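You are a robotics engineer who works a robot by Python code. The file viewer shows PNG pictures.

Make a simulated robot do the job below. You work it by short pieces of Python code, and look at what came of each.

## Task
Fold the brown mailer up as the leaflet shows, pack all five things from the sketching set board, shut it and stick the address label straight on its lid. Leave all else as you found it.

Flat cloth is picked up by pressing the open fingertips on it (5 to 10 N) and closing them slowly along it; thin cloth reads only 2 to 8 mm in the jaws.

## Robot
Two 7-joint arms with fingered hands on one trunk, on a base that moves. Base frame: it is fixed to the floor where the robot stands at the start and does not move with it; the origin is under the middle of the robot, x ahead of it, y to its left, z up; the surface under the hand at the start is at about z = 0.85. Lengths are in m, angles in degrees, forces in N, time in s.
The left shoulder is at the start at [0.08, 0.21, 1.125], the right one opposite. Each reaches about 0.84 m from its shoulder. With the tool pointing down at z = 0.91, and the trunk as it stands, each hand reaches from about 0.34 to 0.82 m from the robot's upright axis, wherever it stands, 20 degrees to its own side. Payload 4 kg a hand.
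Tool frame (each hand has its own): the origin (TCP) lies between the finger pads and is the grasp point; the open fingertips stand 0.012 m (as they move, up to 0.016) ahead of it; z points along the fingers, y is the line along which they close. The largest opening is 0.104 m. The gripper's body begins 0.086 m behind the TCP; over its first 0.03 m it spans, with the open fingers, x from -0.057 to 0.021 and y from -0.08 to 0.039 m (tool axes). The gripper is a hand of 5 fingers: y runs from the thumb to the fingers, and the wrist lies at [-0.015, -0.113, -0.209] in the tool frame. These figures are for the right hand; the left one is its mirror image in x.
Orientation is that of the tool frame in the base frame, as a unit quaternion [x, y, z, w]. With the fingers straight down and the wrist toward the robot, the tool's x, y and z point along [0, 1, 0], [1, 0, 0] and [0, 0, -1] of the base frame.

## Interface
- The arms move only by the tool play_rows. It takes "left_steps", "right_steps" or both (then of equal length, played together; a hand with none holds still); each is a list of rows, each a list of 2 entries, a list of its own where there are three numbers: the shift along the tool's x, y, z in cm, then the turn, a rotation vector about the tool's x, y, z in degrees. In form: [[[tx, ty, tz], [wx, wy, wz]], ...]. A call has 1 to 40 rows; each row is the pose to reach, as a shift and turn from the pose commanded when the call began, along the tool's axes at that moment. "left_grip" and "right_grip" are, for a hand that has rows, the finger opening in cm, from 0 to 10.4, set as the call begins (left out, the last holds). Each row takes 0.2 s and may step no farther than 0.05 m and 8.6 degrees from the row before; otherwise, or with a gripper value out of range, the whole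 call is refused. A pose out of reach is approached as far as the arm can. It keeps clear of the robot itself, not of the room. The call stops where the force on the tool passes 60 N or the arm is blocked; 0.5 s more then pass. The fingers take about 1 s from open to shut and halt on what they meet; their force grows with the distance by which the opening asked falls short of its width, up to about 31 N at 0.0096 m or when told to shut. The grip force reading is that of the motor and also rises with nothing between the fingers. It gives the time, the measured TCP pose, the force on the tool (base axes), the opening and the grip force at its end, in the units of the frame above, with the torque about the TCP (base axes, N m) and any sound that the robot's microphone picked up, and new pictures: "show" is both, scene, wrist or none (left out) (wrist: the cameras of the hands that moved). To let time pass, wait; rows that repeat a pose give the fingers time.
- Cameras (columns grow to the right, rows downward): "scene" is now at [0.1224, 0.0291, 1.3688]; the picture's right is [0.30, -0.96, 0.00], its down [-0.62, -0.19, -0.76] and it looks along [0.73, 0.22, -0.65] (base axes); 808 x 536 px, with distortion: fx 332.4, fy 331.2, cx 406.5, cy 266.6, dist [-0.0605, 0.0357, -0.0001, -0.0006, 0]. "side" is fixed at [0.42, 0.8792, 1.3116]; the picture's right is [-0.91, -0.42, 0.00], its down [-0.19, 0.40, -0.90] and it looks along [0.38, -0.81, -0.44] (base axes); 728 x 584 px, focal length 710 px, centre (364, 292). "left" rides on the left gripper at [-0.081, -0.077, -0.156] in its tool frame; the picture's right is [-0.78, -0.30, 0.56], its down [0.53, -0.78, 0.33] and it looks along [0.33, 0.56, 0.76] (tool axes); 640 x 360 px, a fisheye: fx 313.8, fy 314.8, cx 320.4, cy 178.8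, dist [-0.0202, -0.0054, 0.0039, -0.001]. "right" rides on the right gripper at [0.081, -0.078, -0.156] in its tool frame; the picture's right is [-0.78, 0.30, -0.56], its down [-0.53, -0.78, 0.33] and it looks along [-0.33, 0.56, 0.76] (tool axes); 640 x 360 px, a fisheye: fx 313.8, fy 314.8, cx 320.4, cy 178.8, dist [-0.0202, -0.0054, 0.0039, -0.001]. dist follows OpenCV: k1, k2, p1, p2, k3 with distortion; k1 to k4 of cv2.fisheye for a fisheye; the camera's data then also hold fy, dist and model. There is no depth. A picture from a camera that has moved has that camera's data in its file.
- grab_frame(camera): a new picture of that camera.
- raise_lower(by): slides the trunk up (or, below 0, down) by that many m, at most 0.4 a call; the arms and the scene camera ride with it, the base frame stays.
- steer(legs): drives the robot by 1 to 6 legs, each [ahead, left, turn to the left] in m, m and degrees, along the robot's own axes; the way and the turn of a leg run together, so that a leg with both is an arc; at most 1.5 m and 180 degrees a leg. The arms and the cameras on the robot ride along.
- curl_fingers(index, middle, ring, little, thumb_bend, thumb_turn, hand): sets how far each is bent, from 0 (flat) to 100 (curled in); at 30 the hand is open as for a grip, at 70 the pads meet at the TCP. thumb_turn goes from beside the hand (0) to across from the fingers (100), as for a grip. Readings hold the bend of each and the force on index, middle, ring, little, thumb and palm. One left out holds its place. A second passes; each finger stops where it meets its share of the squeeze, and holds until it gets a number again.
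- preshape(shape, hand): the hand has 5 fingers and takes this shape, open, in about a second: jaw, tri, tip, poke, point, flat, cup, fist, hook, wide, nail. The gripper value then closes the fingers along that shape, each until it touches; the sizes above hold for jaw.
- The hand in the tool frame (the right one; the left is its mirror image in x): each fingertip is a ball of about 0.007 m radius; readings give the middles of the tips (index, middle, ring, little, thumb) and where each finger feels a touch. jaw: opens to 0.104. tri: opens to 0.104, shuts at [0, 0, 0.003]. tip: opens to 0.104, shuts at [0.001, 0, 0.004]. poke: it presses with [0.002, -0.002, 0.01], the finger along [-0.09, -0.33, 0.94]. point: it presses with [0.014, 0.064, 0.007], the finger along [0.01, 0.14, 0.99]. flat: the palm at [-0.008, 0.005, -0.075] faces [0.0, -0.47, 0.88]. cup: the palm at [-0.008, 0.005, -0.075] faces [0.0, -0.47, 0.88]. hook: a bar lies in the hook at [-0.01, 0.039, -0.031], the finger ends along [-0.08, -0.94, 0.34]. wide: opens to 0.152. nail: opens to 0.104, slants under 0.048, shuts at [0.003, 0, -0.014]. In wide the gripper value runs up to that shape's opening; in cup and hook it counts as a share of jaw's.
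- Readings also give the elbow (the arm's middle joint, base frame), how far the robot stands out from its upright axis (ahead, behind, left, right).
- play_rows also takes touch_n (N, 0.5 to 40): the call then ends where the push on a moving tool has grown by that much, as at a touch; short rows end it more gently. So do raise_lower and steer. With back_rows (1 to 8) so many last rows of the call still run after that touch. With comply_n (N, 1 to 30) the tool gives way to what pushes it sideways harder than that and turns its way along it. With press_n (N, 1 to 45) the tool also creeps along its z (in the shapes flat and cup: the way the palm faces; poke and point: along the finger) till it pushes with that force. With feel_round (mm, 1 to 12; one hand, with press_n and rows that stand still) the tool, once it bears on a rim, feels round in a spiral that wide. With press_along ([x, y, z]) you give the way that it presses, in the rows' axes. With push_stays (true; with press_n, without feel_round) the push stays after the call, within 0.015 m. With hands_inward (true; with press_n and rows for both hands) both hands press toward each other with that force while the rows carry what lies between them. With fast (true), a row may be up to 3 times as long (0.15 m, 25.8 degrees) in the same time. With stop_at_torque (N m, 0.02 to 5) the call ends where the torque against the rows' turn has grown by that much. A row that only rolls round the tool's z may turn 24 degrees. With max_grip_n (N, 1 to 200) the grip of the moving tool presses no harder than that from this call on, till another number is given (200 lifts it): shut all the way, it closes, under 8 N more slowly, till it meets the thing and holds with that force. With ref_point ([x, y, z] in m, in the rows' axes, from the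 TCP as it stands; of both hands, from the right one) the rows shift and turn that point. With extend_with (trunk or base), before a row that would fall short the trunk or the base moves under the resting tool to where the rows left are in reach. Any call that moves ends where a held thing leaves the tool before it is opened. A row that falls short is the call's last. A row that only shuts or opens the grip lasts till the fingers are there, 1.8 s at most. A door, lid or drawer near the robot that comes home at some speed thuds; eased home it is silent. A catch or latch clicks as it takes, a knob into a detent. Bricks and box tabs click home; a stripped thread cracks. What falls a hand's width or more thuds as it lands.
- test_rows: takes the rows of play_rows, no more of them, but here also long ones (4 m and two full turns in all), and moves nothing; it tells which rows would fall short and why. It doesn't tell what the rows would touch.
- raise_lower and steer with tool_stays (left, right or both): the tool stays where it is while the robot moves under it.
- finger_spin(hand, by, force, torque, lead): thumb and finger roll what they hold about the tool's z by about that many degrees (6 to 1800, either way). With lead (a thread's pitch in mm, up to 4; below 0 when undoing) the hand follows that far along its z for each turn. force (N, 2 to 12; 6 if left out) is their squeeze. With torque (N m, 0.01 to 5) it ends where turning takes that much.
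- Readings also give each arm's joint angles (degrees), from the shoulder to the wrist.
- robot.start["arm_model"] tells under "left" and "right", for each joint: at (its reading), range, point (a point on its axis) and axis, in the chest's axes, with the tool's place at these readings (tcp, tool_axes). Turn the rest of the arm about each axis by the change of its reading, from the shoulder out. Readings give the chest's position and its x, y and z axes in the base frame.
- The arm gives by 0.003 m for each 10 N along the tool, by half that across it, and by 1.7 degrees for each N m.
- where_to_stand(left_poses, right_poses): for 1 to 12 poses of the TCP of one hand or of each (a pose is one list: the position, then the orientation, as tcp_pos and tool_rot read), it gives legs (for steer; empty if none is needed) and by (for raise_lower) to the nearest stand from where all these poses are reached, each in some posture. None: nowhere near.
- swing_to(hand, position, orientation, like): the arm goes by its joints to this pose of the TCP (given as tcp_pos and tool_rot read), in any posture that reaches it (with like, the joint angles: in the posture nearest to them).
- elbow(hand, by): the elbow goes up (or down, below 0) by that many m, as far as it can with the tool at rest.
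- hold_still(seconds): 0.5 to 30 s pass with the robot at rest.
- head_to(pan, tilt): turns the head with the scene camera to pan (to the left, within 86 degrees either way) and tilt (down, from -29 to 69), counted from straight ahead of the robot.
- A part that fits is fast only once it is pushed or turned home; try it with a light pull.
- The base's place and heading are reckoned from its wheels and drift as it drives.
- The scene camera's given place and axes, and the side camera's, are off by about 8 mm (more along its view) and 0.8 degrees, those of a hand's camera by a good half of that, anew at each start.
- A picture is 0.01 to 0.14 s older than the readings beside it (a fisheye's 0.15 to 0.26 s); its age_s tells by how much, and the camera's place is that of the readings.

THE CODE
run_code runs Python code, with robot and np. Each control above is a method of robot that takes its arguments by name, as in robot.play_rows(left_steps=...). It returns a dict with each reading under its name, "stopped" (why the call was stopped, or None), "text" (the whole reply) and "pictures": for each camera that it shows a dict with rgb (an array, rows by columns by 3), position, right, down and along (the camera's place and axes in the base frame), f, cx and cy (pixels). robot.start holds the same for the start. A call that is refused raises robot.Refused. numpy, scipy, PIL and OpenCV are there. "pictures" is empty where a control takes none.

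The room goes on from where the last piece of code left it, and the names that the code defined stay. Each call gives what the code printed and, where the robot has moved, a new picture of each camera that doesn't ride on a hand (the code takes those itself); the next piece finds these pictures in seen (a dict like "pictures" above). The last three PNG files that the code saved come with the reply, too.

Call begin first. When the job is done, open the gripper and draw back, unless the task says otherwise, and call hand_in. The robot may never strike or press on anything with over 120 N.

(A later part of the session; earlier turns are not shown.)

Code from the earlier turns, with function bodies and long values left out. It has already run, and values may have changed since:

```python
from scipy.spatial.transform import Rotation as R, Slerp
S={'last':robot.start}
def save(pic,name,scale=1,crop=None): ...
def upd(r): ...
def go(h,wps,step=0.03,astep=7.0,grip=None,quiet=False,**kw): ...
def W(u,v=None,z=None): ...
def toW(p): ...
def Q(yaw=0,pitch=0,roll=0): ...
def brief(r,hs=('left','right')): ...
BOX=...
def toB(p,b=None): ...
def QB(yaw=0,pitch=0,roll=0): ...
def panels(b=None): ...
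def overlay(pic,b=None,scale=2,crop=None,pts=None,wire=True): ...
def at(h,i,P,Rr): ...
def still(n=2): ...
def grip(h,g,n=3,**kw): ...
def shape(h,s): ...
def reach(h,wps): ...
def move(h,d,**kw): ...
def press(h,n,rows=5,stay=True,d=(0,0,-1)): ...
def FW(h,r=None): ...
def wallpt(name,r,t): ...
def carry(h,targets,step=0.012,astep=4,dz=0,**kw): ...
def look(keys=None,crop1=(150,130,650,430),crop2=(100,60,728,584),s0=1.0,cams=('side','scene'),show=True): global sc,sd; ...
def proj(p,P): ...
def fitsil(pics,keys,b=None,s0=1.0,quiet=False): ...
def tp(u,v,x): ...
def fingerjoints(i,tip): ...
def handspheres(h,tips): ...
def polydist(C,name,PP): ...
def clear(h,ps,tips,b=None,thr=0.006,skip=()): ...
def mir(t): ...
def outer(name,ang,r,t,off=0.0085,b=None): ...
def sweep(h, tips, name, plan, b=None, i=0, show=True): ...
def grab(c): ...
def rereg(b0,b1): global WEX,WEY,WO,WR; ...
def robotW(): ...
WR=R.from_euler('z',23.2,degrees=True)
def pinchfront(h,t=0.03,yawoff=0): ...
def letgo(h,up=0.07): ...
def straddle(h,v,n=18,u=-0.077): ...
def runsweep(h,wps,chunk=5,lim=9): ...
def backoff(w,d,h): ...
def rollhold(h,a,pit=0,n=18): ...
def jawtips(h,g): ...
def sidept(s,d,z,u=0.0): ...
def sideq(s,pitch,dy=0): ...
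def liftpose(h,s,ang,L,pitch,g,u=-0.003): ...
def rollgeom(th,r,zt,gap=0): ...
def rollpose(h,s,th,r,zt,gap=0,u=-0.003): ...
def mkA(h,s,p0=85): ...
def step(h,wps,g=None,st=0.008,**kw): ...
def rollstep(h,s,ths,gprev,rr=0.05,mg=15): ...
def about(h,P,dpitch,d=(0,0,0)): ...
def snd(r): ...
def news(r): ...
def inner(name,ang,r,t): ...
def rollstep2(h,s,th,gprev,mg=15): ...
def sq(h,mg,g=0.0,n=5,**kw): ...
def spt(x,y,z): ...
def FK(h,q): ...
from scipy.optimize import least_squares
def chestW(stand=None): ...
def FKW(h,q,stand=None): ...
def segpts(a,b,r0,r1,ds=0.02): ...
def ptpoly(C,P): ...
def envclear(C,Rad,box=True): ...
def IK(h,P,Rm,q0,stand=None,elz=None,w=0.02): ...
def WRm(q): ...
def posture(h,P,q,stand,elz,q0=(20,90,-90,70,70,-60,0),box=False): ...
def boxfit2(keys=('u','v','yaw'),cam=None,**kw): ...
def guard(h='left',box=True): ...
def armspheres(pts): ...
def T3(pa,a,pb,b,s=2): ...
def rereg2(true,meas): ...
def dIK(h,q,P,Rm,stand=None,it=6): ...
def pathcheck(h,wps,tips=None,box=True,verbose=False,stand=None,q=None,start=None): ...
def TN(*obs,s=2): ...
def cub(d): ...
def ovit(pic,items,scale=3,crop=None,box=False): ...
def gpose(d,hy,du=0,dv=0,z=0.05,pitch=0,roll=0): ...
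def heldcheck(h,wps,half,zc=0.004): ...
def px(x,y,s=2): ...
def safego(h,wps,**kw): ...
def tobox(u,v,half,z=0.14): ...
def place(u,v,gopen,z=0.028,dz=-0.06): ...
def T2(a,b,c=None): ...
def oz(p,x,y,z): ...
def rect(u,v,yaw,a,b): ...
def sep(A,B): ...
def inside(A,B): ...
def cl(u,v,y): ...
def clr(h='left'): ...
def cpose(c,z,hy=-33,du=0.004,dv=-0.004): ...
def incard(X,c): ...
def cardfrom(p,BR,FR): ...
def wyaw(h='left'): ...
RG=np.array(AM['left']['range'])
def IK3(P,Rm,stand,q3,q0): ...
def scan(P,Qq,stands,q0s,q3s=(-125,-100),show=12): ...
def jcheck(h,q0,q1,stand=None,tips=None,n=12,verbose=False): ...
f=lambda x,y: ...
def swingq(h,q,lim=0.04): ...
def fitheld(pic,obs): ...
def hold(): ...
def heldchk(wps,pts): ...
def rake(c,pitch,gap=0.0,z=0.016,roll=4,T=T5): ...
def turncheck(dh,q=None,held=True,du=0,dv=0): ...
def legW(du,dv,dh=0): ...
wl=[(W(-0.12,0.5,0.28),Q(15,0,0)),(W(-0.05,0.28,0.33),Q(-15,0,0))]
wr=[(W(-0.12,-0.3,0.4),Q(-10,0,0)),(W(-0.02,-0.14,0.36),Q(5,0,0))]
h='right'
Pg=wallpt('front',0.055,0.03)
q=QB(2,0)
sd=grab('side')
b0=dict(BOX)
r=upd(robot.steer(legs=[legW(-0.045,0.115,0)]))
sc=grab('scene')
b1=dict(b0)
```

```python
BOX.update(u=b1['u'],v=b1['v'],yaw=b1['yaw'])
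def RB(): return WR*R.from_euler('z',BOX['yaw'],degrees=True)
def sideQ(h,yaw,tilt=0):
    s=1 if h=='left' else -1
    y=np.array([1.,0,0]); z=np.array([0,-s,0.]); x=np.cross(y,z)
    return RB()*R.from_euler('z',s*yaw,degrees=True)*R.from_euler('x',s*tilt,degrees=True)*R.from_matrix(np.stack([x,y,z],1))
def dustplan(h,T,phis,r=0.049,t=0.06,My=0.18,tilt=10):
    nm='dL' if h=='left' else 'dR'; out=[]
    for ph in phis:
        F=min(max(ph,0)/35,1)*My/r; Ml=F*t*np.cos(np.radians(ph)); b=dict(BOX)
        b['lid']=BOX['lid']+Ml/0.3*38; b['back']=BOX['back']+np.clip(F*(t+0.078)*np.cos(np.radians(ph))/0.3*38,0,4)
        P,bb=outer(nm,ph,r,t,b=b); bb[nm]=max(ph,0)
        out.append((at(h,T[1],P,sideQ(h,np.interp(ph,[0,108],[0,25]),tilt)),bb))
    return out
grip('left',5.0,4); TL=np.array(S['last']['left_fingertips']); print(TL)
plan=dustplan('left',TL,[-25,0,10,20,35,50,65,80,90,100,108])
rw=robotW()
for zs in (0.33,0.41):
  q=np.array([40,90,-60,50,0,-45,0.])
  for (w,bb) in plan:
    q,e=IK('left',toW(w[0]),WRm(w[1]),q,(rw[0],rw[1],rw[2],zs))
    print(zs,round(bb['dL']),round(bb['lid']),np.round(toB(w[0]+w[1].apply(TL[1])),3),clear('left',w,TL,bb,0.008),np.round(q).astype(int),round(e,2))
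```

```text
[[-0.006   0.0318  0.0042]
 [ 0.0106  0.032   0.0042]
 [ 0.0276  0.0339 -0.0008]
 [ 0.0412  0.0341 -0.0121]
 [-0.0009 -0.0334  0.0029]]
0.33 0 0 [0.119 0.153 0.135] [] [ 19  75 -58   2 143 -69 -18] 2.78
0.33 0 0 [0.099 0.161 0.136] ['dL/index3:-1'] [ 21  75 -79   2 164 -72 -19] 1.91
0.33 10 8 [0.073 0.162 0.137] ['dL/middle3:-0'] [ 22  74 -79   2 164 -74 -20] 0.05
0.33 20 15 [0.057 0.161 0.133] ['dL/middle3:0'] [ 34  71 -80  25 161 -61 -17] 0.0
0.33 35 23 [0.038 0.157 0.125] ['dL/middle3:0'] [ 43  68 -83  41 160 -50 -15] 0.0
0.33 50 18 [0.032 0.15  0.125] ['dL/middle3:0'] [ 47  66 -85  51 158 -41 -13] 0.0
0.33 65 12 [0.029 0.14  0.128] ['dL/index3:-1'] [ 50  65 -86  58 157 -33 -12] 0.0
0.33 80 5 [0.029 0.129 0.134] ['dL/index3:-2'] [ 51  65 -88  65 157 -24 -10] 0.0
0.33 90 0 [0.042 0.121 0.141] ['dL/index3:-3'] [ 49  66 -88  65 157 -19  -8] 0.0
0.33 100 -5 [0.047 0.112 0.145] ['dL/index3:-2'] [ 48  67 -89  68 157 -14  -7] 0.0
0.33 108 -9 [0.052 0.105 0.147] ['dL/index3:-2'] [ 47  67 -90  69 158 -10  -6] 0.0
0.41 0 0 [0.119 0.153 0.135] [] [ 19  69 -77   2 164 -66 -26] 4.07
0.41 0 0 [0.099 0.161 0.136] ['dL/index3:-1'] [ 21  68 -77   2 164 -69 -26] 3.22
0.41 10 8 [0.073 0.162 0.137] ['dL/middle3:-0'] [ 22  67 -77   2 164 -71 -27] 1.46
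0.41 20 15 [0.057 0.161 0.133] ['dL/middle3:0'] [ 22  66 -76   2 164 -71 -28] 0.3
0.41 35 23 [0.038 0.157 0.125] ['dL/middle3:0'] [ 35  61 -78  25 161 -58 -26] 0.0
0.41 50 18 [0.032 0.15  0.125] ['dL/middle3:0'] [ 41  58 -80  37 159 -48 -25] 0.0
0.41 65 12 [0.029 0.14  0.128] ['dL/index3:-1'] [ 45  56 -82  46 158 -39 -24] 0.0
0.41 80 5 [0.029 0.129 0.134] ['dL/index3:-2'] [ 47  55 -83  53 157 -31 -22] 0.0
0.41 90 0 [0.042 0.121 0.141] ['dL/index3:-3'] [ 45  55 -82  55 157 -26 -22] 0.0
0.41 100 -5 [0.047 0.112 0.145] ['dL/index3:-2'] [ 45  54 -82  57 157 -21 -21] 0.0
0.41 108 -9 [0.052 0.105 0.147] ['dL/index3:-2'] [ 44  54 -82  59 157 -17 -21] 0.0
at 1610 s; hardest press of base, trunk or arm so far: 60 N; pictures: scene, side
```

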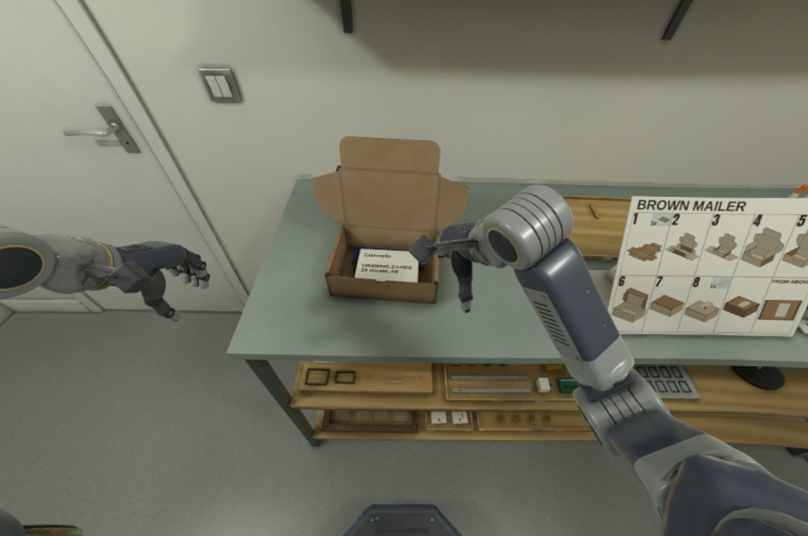

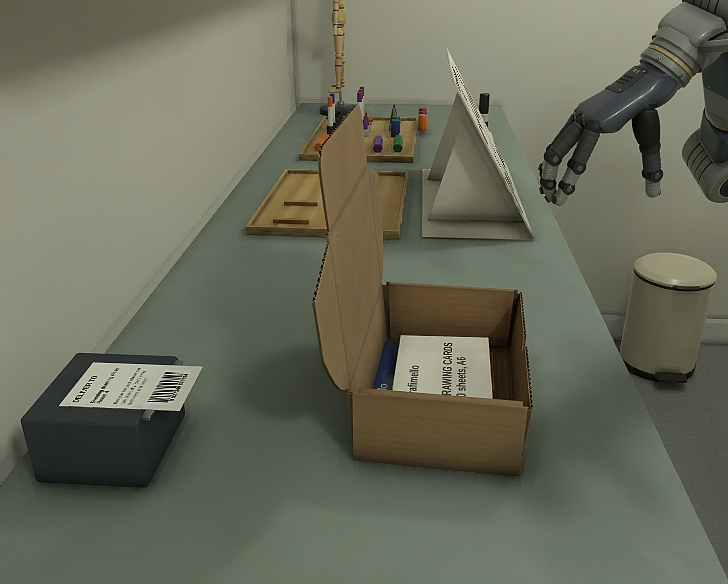

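```python
safego('right',[(W(-0.14,-0.03,0.2),Q(10,0,0))],lim=0.03,step=0.03)
r=upd(robot.steer(legs=[legW(0.07,0,0)])); print(robotW())
upd(robot.raise_lower(by=-0.04)); print(chestW()[0])
upd(robot.head_to(pan=0,tilt=50))
sc=grab('scene'); b1=dict(BOX); fitsil([sc],['u','v','yaw'],b1,s0=1); save(overlay(sc,b=b1,scale=3,crop=(200,100,600,400)),'a')
def IK3(P,Rm,stand,q3,q0,hh='left'):
    def f(x):
        q=np.insert(x,2,q3); pts,tcp,Rt=FKW(hh,q,stand); return np.concatenate([(tcp-P)*100,R.from_matrix(Rt.T@Rm).as_rotvec()*30])
    lo=np.delete(RG[:,0],2); hi=np.delete(RG[:,1],2); x0=np.clip(np.delete(np.array(q0,float),2),lo+1,hi-1)
    so=least_squares(f,x0,bounds=(lo,hi),max_nfev=40); return np.insert(so.x,2,q3),np.abs(so.fun).max()
for q3 in (-20,-45):
  q=np.array([30,60,q3,40,120,-55,-15.])
  for (w,bb) in plan[::2]:
    q,e=IK3(toW(w[0]),WRm(w[1]),None,q3,q); print(np.round(q).astype(int),round(e,2),np.round(FKW('left',q)[0][3],2))
brief(S['last'])
```

```text
path {} err 0.0 q [24, 42, -45, 115, 23, -106, 24] el [-0.37 -0.21  0.18]
 at [-0.1398 -0.0309  0.2   ] [24, 41, -44, 116, 23, -106, 24]  
[-0.5292  0.1039 -2.8959]
[-0.533   0.1029  0.3698]
sil {'u': 0.0655, 'v': 0.112, 'yaw': -7.9}
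[ 22  66 -20   8 105 -75 -21] 0.0 [-0.19  0.4   0.23]
[ 31  50 -20  40  97 -73  -6] 0.0 [-0.26  0.41  0.16]
[ 35  37 -20  59  92 -68   2] 0.0 [-0.31  0.4   0.12]
[ 35  28 -20  73  85 -60   9] 0.0 [-0.34  0.38  0.1 ]
[ 31  25 -20  79  77 -51  17] 0.0 [-0.35  0.36  0.09]
[ 27  23 -20  82  70 -44  24] 0.0 [-0.35  0.35  0.09]
[ 24  67 -45   8 129 -73 -21] 0.0 [-0.2   0.42  0.24]
[ 38  54 -45  40 118 -66  -8] 0.0 [-0.26  0.45  0.18]
[ 47  41 -45  59 108 -59   0] 0.0 [-0.32  0.45  0.14]
[ 50  33 -45  73  97 -51   9] 0.0 [-0.35  0.43  0.11]
[ 47  30 -45  79  87 -42  19] 0.0 [-0.36  0.41  0.1 ]
[ 44  28 -45  82  77 -36  28] 0.0 [-0.36  0.4   0.1 ]
t=1617.2 stop=None
 left: tcpW=[-0.0763  0.4325  0.1595] F=[ 0.8  0.  -0.7] w=0.0503 ff=[0.0, 0.0, 0.0, 0.1, 0.1, 0.0] q=[90, 103, -98, 111, 93, -41, 10] elW=[-0.45  0.6   0.44]
 right: tcpW=[-0.0725 -0.0297  0.1585] F=[-0.2 -0.   0.4] w=0.0976 ff=[0.0, 0.1, 0.0, 0.1, 0.1, 0.0] q=[24, 41, -44, 116, 23, -106, 24] elW=[-0.3  -0.21  0.14]
at 1618 s; hardest press of base, trunk or arm so far: 60 N; pictures: scene, side, a.png
```

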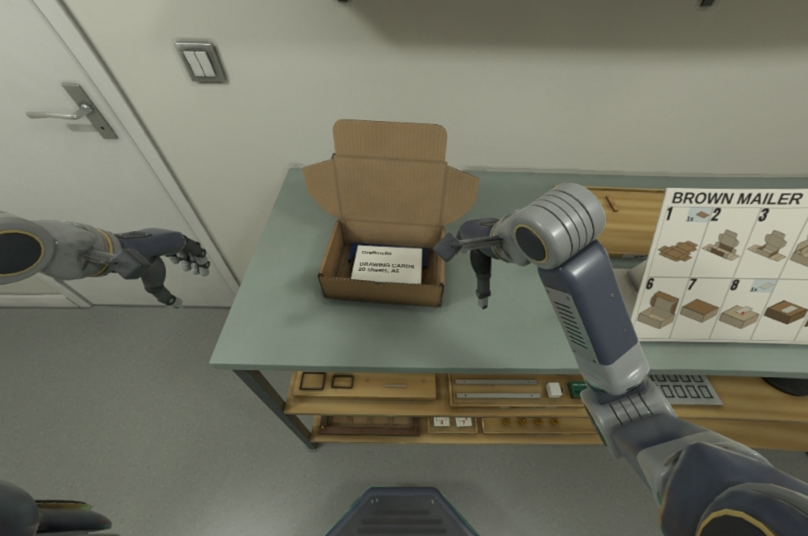

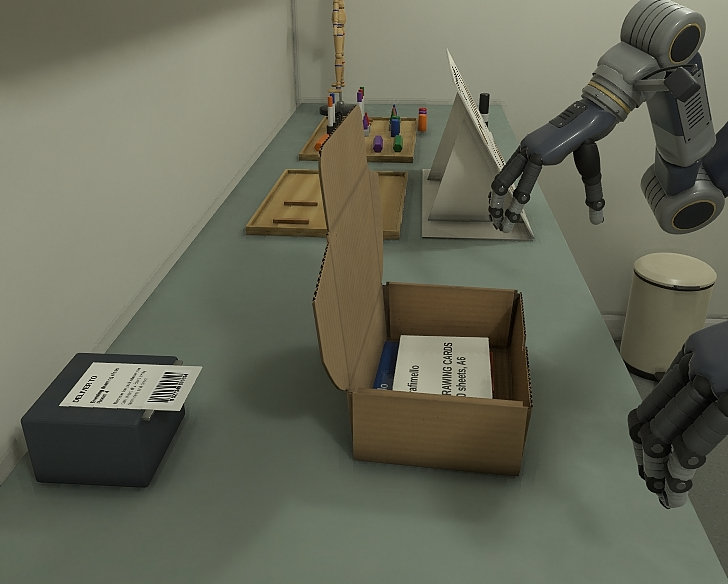

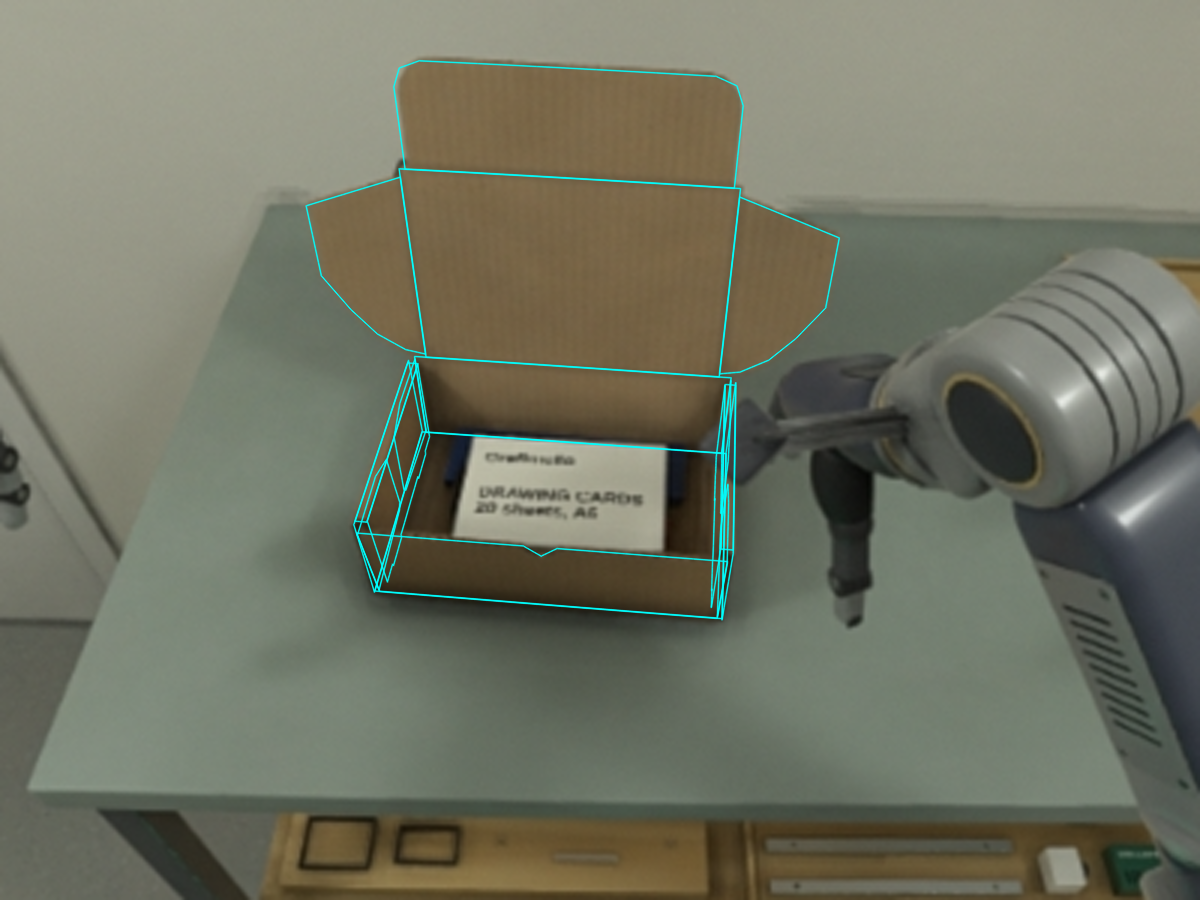

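```python
BOX.update(u=b1['u'],v=b1['v'],yaw=b1['yaw'])
_envclear0=envclear
def envclear(C,Rad,box=True):
    d=_envclear0(C,Rad,box)
    lo=np.array([0.32,0.144,0]); hi=np.array([0.465,0.26,0.08]); d['disp']=(np.linalg.norm(np.maximum(0,np.maximum(lo-C,C-hi)),axis=1)-Rad).min()
    big=Rad>0.02
    if big.any():
        Cb=C[big]; du=np.maximum(0,-0.165+0.062*Cb[:,1]-Cb[:,0]); dv=np.maximum(0,Cb[:,1]-0.44); d['tab']=(np.sqrt(du**2+dv**2+np.maximum(0,Cb[:,2])**2)-Rad[big]).min()
    else: d['tab']=9
    return d
def dustplan(h,T,phis,r=0.049,t=0.06,My=0.18,tilt=10,y0=10,y1=25):
    nm='dL' if h=='left' else 'dR'; out=[]
    for ph in phis:
        F=min(max(ph,0)/35,1)*My/r; Ml=F*t*np.cos(np.radians(ph)); b=dict(BOX)
        b['lid']=BOX['lid']+Ml/0.3*38; b['back']=BOX['back']+np.clip(F*(t+0.078)*np.cos(np.radians(ph))/0.3*38,0,4)
        P,bb=outer(nm,ph,r,t,b=b); bb[nm]=max(ph,0)
        out.append((at(h,T[1],P,sideQ(h,np.interp(ph,[0,108],[y0,y1]),tilt)),bb))
    return out
safego('right',[(wallpt('front',0.055,0.03)+[0,0,0.09],QB(2,0))],lim=0.01,step=0.03)
pinchfront('right',0.03,2)
r=press('right',6,rows=5); print(FW('right'),r['right_finger forces'])
h='left'
plan=dustplan('left',TL,[-18,0,10,20,35,50,65,80,90,100,108])
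w0=plan[0][0]; pre=(w0[0]+RB().apply([-0.01,0.06,0]),w0[1])
qg,e=IK3(toW(pre[0]),WRm(pre[1]),None,-45,[40,54,-45,40,118,-66,-8]); print(np.round(qg),e)
jcheck(h,S['last'][h+'_joint angles'],qg,verbose=True)
for (w,bb) in plan: print(round(bb['dL']),clear('left',w,TL,bb,0.008))
```

```text
path {'box': [0.182, 0.067]} err 0.0 q [-13, 57, -47, 82, 9, -103, 58] el [-0.22 -0.09  0.2 ]
 at [-0.0136  0.1516  0.1464] [-12, 57, -46, 83, 8, -104, 57]  
pinch [12.6, 7.1, 4.3, 1.1, 24.7, 0.0]
[-0.55 -0.16  5.36] [13.1, 7.3, 4.2, 1.2, 26.3, 0.1]
[ 38.  58. -45.  31. 123. -63. -12.] 3.608224830031759e-14
[-0.08   0.433  0.164]
[-0.035  0.426  0.187]
[0.005 0.416 0.21 ]
[0.04  0.406 0.23 ]
[0.069 0.397 0.245]
[0.095 0.387 0.255]
[0.117 0.378 0.258]
[0.135 0.369 0.252]
[0.15  0.358 0.239]
[0.16  0.346 0.216]
[0.166 0.331 0.186]
[0.166 0.313 0.148]
jcheck {'box': 0.027} zmin 0.102
0 []
0 ['dL/index3:-1']
10 ['dL/middle3:-0']
20 ['dL/ring3:-0']
35 ['dL/middle3:0']
50 ['dL/middle3:0']
65 ['dL/index3:-1']
80 ['dL/index3:-2']
90 ['dL/index3:-3']
100 ['dL/index3:-2']
108 ['dL/index3:-2']
at 1630 s; hardest press of base, trunk or arm so far: 60 N; pictures: scene, side
```

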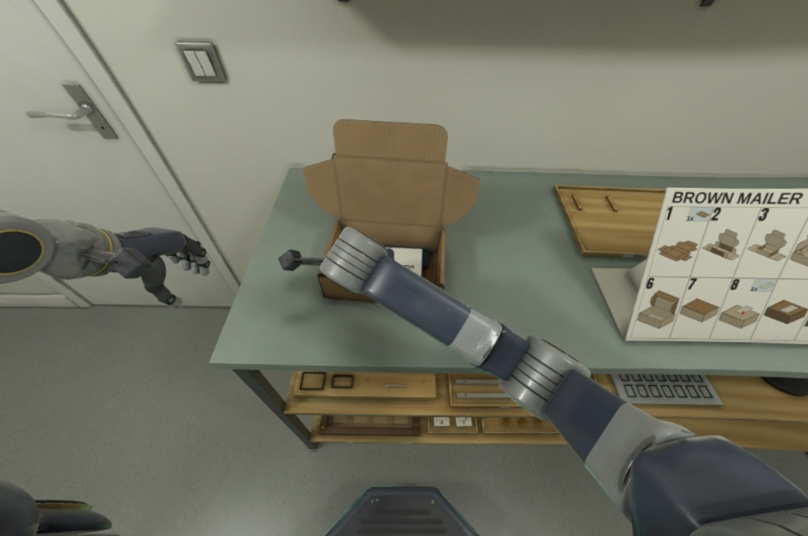

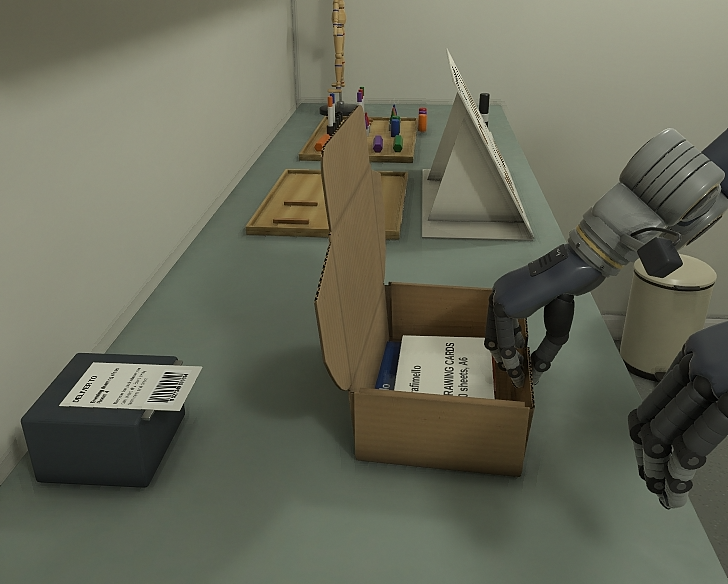

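```python
BOX['u']-=0.003
plan=dustplan('left',TL,[-18,0,10,20,35,50,65,80,90,100,108]); w0=plan[0][0]
pre=(w0[0]+RB().apply([-0.02,0.08,0]),w0[1])
qg,e=IK3(toW(pre[0]),WRm(pre[1]),None,-45,[40,54,-45,40,118,-66,-8])
q0=np.array(S['last'][h+'_joint angles'])
for s in (0.5,1.0):
    qt=q0*(1-s)+qg*s; r=swingq(h,qt,lim=0.03)
    if r is None or np.abs(np.array(r[h+'_joint angles'])-qt).max()>15: print('deviates',np.round(qt)); break
pl=grab('left'); save(overlay(pl,scale=2),'a')
print(reach(h,[(w0[0]+RB().apply([0,0.04,0]),w0[1])]+[w for w,bb in plan]))
```

```text
jcheck {} zmin 0.152
t=1631.7 stop=None
 left: tcpW=[0.1005 0.3945 0.2533] F=[-0.7 -0.8 -0.5] w=0.0503 ff=[0.0, 0.0, 0.0, 0.1, 0.0, 0.0] q=[65, 78, -68, 72, 103, -56, 1] elW=[-0.32  0.58  0.3 ]
jcheck {'box': 0.043} zmin 0.101
t=1633.5 stop=None
 left: tcpW=[0.1577 0.3318 0.1468] F=[-0.2  0.6 -0.3] w=0.0503 ff=[0.0, 0.0, 0.1, 0.0, 0.1, 0.1] q=[40, 56, -41, 33, 118, -66, -10] elW=[-0.26  0.46  0.19]
True
at 1633 s; hardest press of base, trunk or arm so far: 60 N; pictures: scene, side, a.png
```

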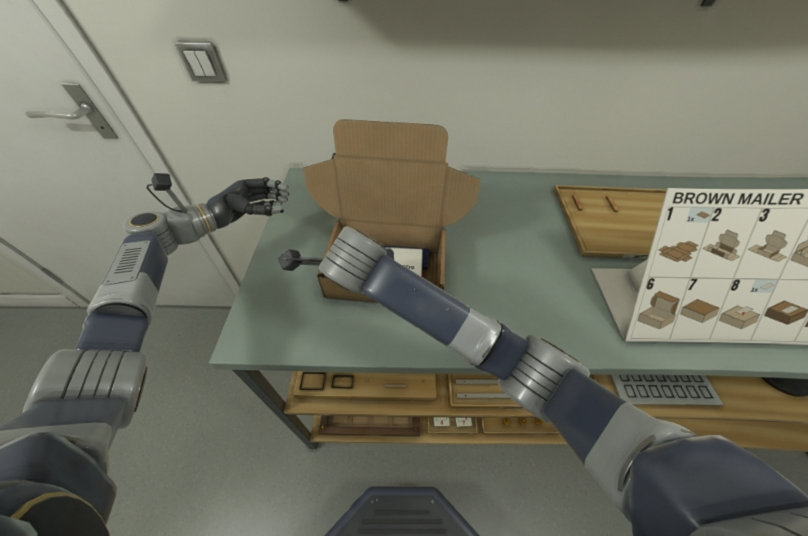

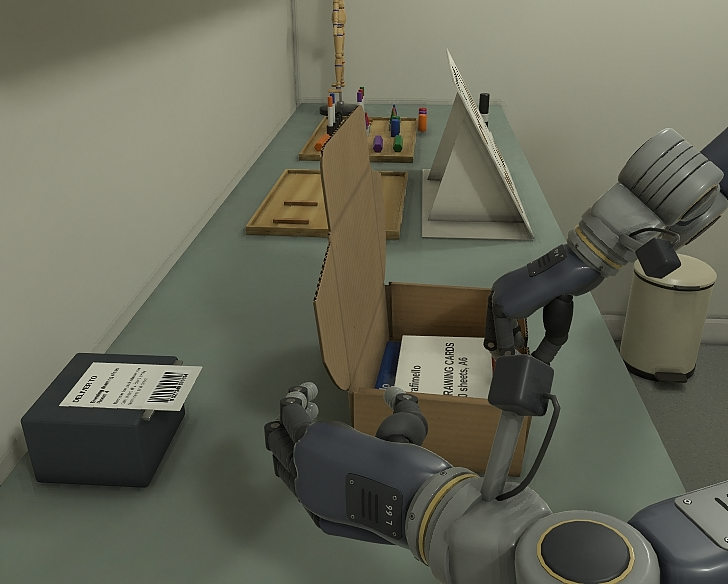

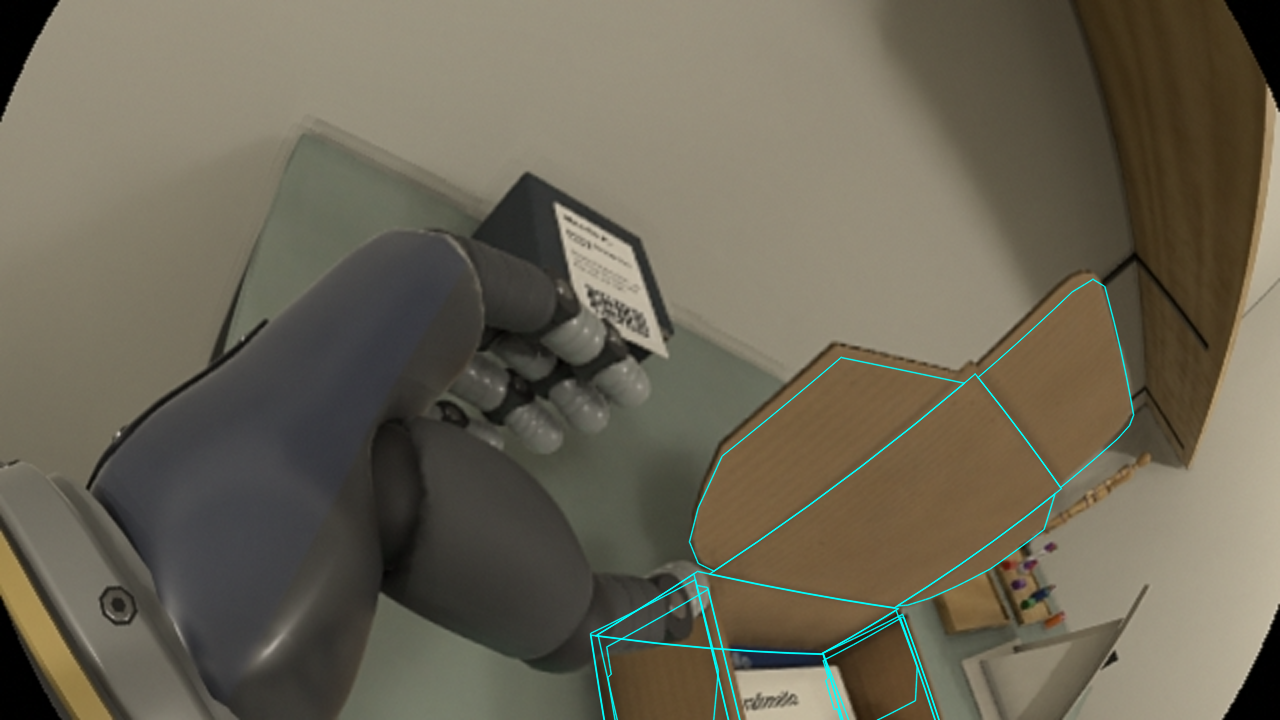

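```python
back=RB().apply([0.005,0,0])
r=go(h,[(w0[0]+back+RB().apply([0,0.045,0]),w0[1]),(w0[0]+back,w0[1])],step=0.008,quiet=True,touch_n=2); print(r['stopped'])
assert not r['stopped']
def runplan(h,plan,lim=8):
    for w,bb in plan:
        r=go(h,[w],step=0.005,astep=3,quiet=True); st=r['stopped']; r=upd(robot.play_rows(**{h+'_steps':still(2)}))
        oh='right' if h=='left' else 'left'; Fb=R.from_euler('z',-BOX['yaw'],degrees=True).apply(FW(h))
        print({k:round(bb[k]) for k in('lid','dL','dR','tuck')},'F',np.round(Fb,1),r[h+'_finger forces'],'other',FW(oh),st or '',r.get('heard') or '')
        if st or np.linalg.norm(Fb)>lim: print('ABORT'); return False
    return True
runplan(h,plan[1:6])
bb=plan[5][1]; sc=grab('scene'); save(overlay(sc,b=bb,scale=3,crop=(200,80,600,380)),'a'); sd=grab('side'); save(overlay(sd,b=bb,scale=2,crop=(200,40,728,584)),'b')
```

```text
None
{'lid': 0, 'dL': 0, 'dR': 0, 'tuck': 0} F [ 0.5 -0.3 -0.3] [0.6, 0.0, 0.0, 0.0, 0.0, 0.0] other [0.8  1.65 5.58]  
{'lid': 8, 'dL': 10, 'dR': 0, 'tuck': 0} F [ 2.1  0.1 -0.7] [0.3, 1.1, 0.4, 0.0, 0.0, 0.0] other [-1.03  0.11  6.37]  
{'lid': 15, 'dL': 20, 'dR': 0, 'tuck': 0} F [2.2 0.3 1.2] [0.1, 1.8, 0.5, 0.1, 0.0, 0.0] other [-0.93  0.07  6.23]  
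{'lid': 23, 'dL': 35, 'dR': 0, 'tuck': 0} F [2.7 0.9 1. ] [0.1, 2.4, 0.1, 0.0, 0.1, 0.1] other [-1.12  0.78  6.82]  
{'lid': 18, 'dL': 50, 'dR': 0, 'tuck': 0} F [2.2 1.2 0.3] [0.5, 1.6, 0.1, 0.1, 0.0, 0.0] other [-1.28  0.08  6.17]
at 1647 s; hardest press of base, trunk or arm so far: 60 N; pictures: scene, side, a.png, b.png
```

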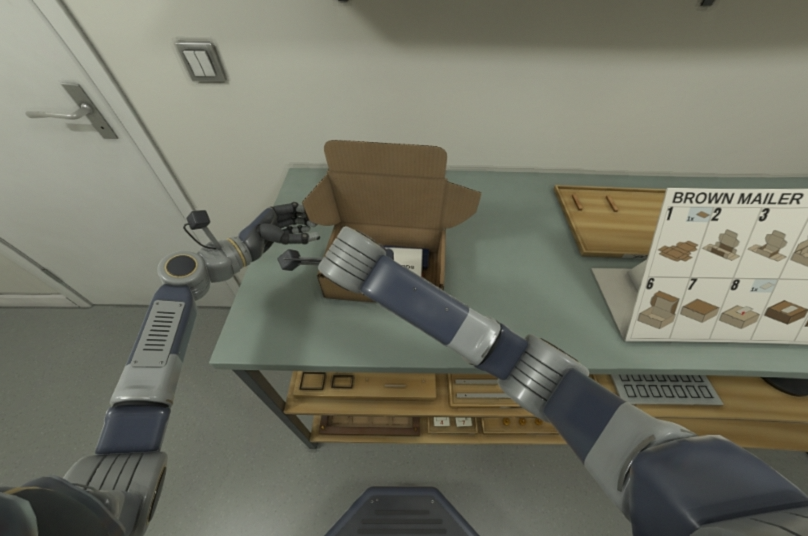

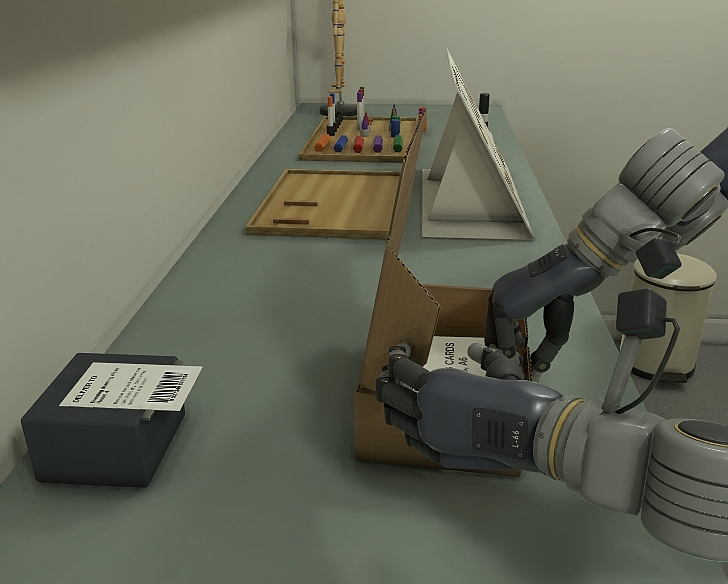

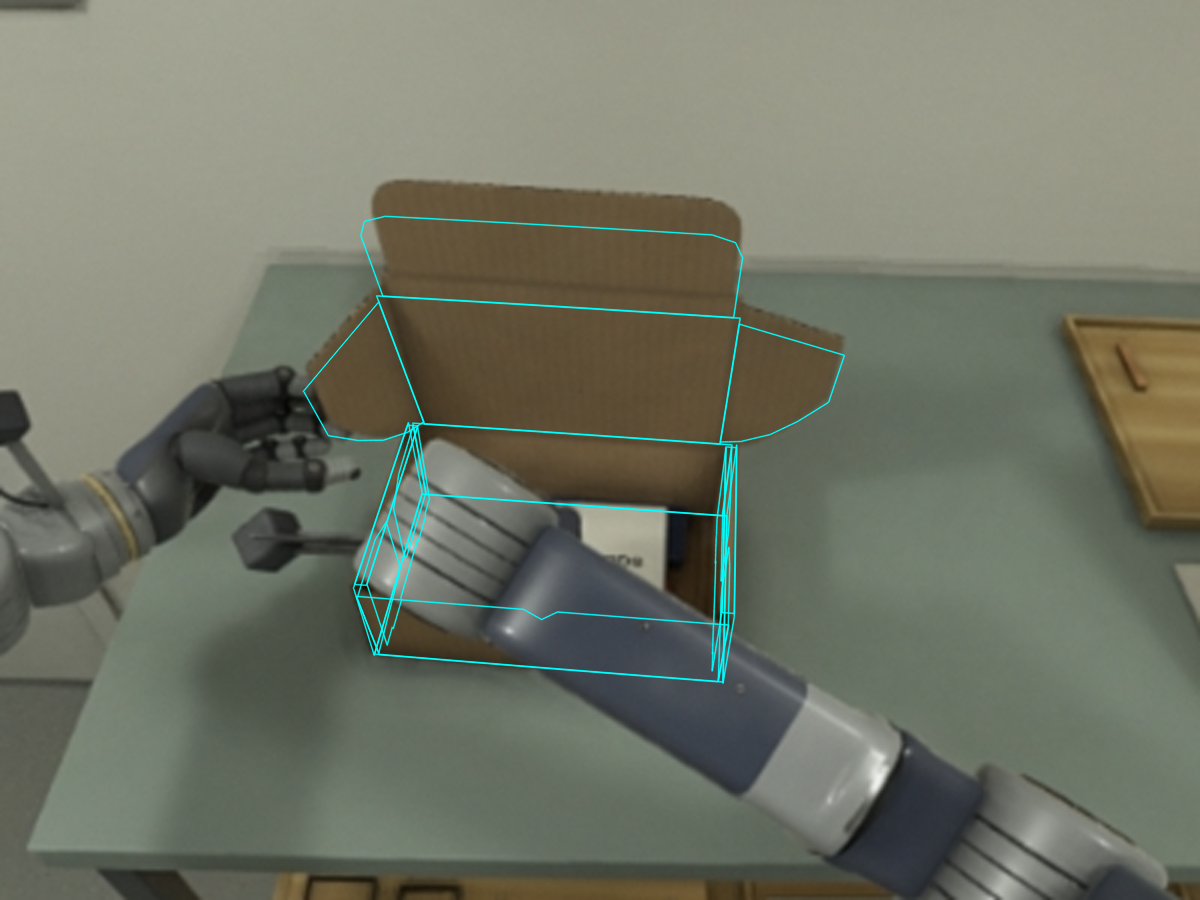

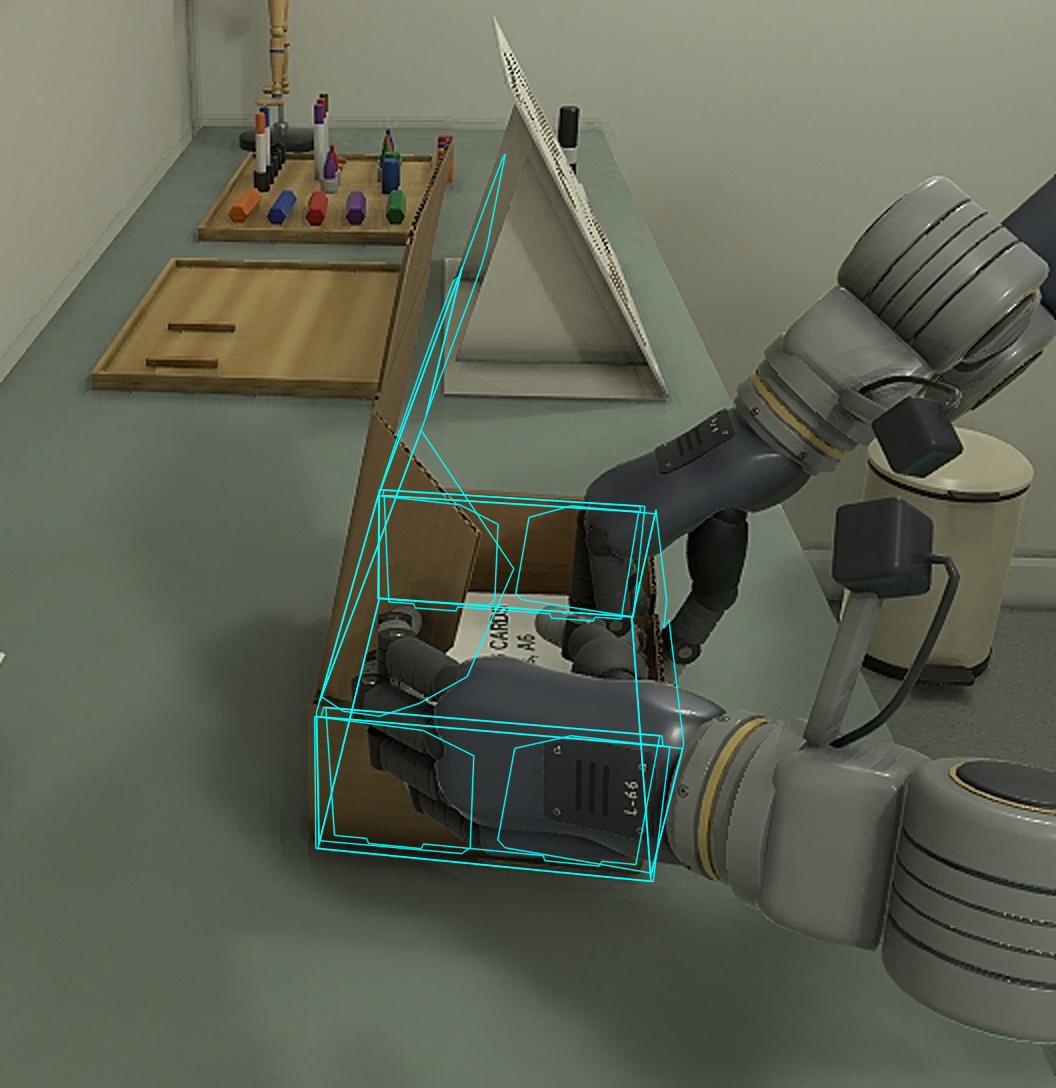

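```python
plan=dustplan('left',TL,[65,80,90,100,108],My=0.14,r=0.048)
ok=runplan(h,plan)
bb=plan[-1][1]; sc=grab('scene'); pl=grab('left'); save(overlay(sc,b=bb,scale=3,crop=(200,80,600,380)),'a'); save(overlay(pl,b=bb,scale=2),'b')
```

```text
{'lid': 9, 'dL': 65, 'dR': 0, 'tuck': 0} F [1.  2.2 0.1] [1.6, 0.6, 0.0, 0.0, 0.1, 0.1] other [-1.28  0.31  6.05]  
{'lid': 4, 'dL': 80, 'dR': 0, 'tuck': 0} F [ 0.2  2.2 -0.7] [2.6, 0.1, 0.0, 0.0, 0.1, 0.1] other [ 0.17 -0.66  5.62]  
{'lid': 0, 'dL': 90, 'dR': 0, 'tuck': 0} F [-0.   2.3 -0.4] [2.2, 0.1, 0.1, 0.0, 0.0, 0.0] other [ 1.19 -1.13  5.87]  
{'lid': -4, 'dL': 100, 'dR': 0, 'tuck': 0} F [-0.7  3.  -1.4] [2.6, 0.0, 0.0, 0.0, 0.0, 0.0] other [ 0.76 -2.51  6.4 ]  
{'lid': -7, 'dL': 108, 'dR': 0, 'tuck': 0} F [-1.   2.1 -0.8] [2.6, 0.0, 0.0, 0.0, 0.0, 0.1] other [ 0.94 -2.09  5.96]
at 1656 s; hardest press of base, trunk or arm so far: 60 N; pictures: scene, side, a.png, b.png
```

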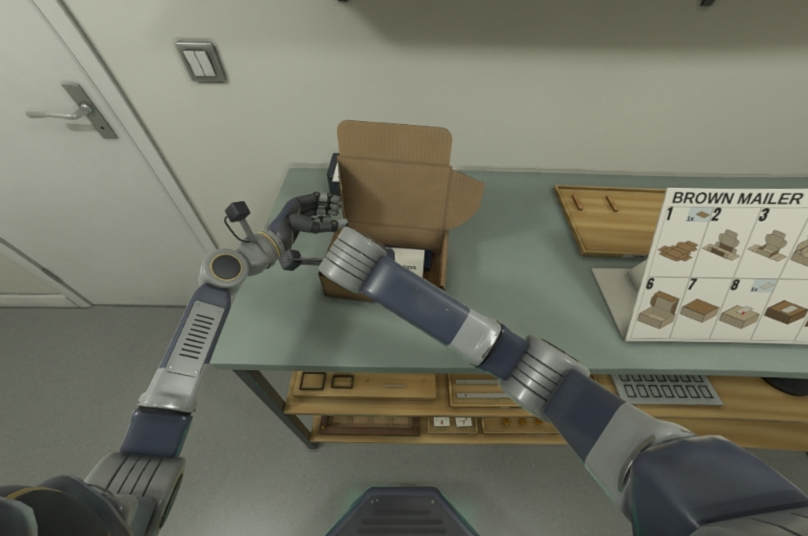

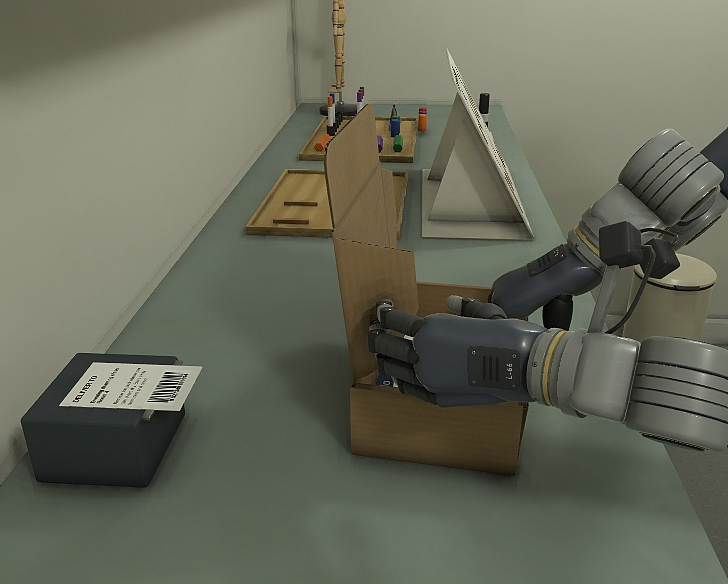

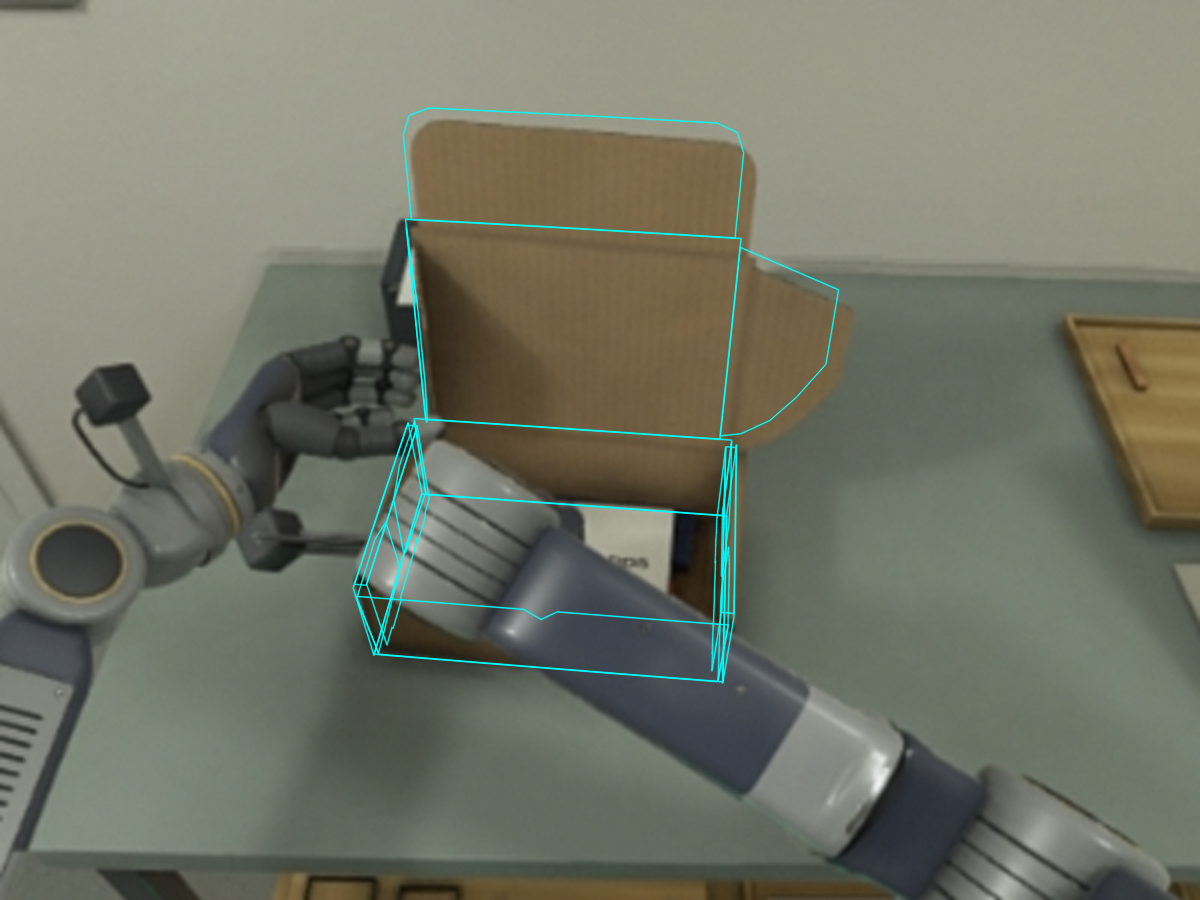

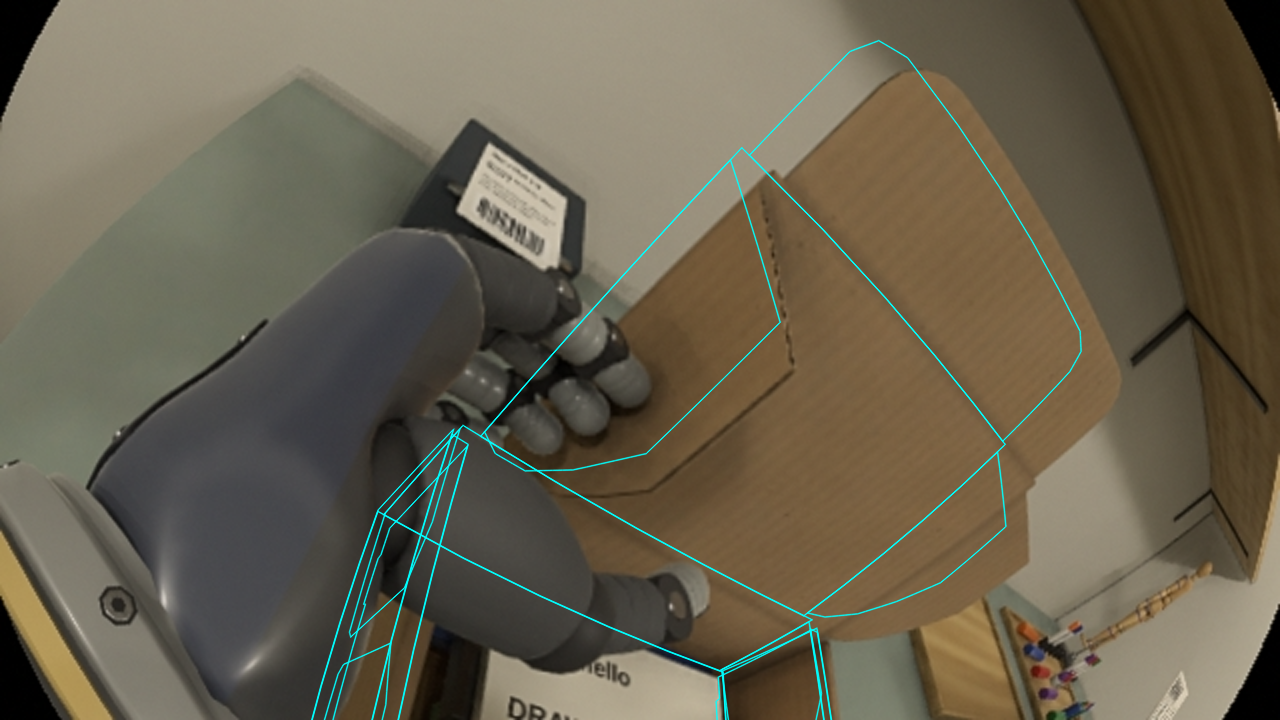

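```python
def fitpts(obs,keys,b=None,prior=None,show=True):
    b=dict(BOX if b is None else b); x0=np.array([b[k] for k in keys],float); unit=np.array([0.001 if k in('u','v','z') else 1 for k in keys])
    def f(x):
        bb={**b,**dict(zip(keys,x*unit))}; panels(bb); e=[]
        for pic,name,rt,uv in obs:
            o,M=panels.FR[name]; X=o+M@np.array([rt[0],rt[1],rt[2] if len(rt)>2 else 0]); e.append(proj(pic,X[None])[0]-np.array(uv))
        return np.concatenate(e+[(x-x0/unit)*0.03])
    so=least_squares(f,x0/unit); b.update(zip(keys,so.x*unit))
    if show: print({k:round(float(b[k]),4 if k in 'uvz' else 1) for k in keys},'res',np.round(so.fun[:2*len(obs)],1))
    return b
h2=lambda x,y:(x/2-0.25,y/2-0.25)
s3=lambda x,y,c=(200,80):(c[0]+(x+0.5)/3-0.5,c[1]+(y+0.5)/3-0.5)
obs=[(pl,'lid',(0.155,0.112),h2(772,172)),(pl,'lid',(0.155,-0.112),h2(1034,482)),(pl,'dL',(0.069,0.124),h2(793,371)),(pl,'dL',(0.069,0.068),h2(650,490)),(pl,'dR',(0.069,0.124),h2(1029,561)),
     (sc,'dR',(0.069,0.124),s3(853,309)),(sc,'lid',(0.155,-0.112),s3(756,250)),(sc,'lid',(0.155,0.112),s3(414,224)),(sc,'lid',(0,-0.112),s3(735,450))]
b2=fitpts(obs,['u','v','yaw','lid','dL'],b={**BOX,'dL':100})
save(overlay(sc,b=b2,scale=3,crop=(200,80,600,380)),'a'); save(overlay(pl,b=b2,scale=2),'b')
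```

```text
{'u': 0.0578, 'v': 0.1081, 'yaw': -11.0, 'lid': -1.3, 'dL': 109.0} res [-0.4  1.2 -1.8  0.1 -0.7  0.5  0.6 -0.8 -1.7  0.2  0.8  0.6  0.1  2.4  0.4  1.  -1.3 -0.3]
at 1656 s; hardest press of base, trunk or arm so far: 60 N; pictures: a.png, b.png
```

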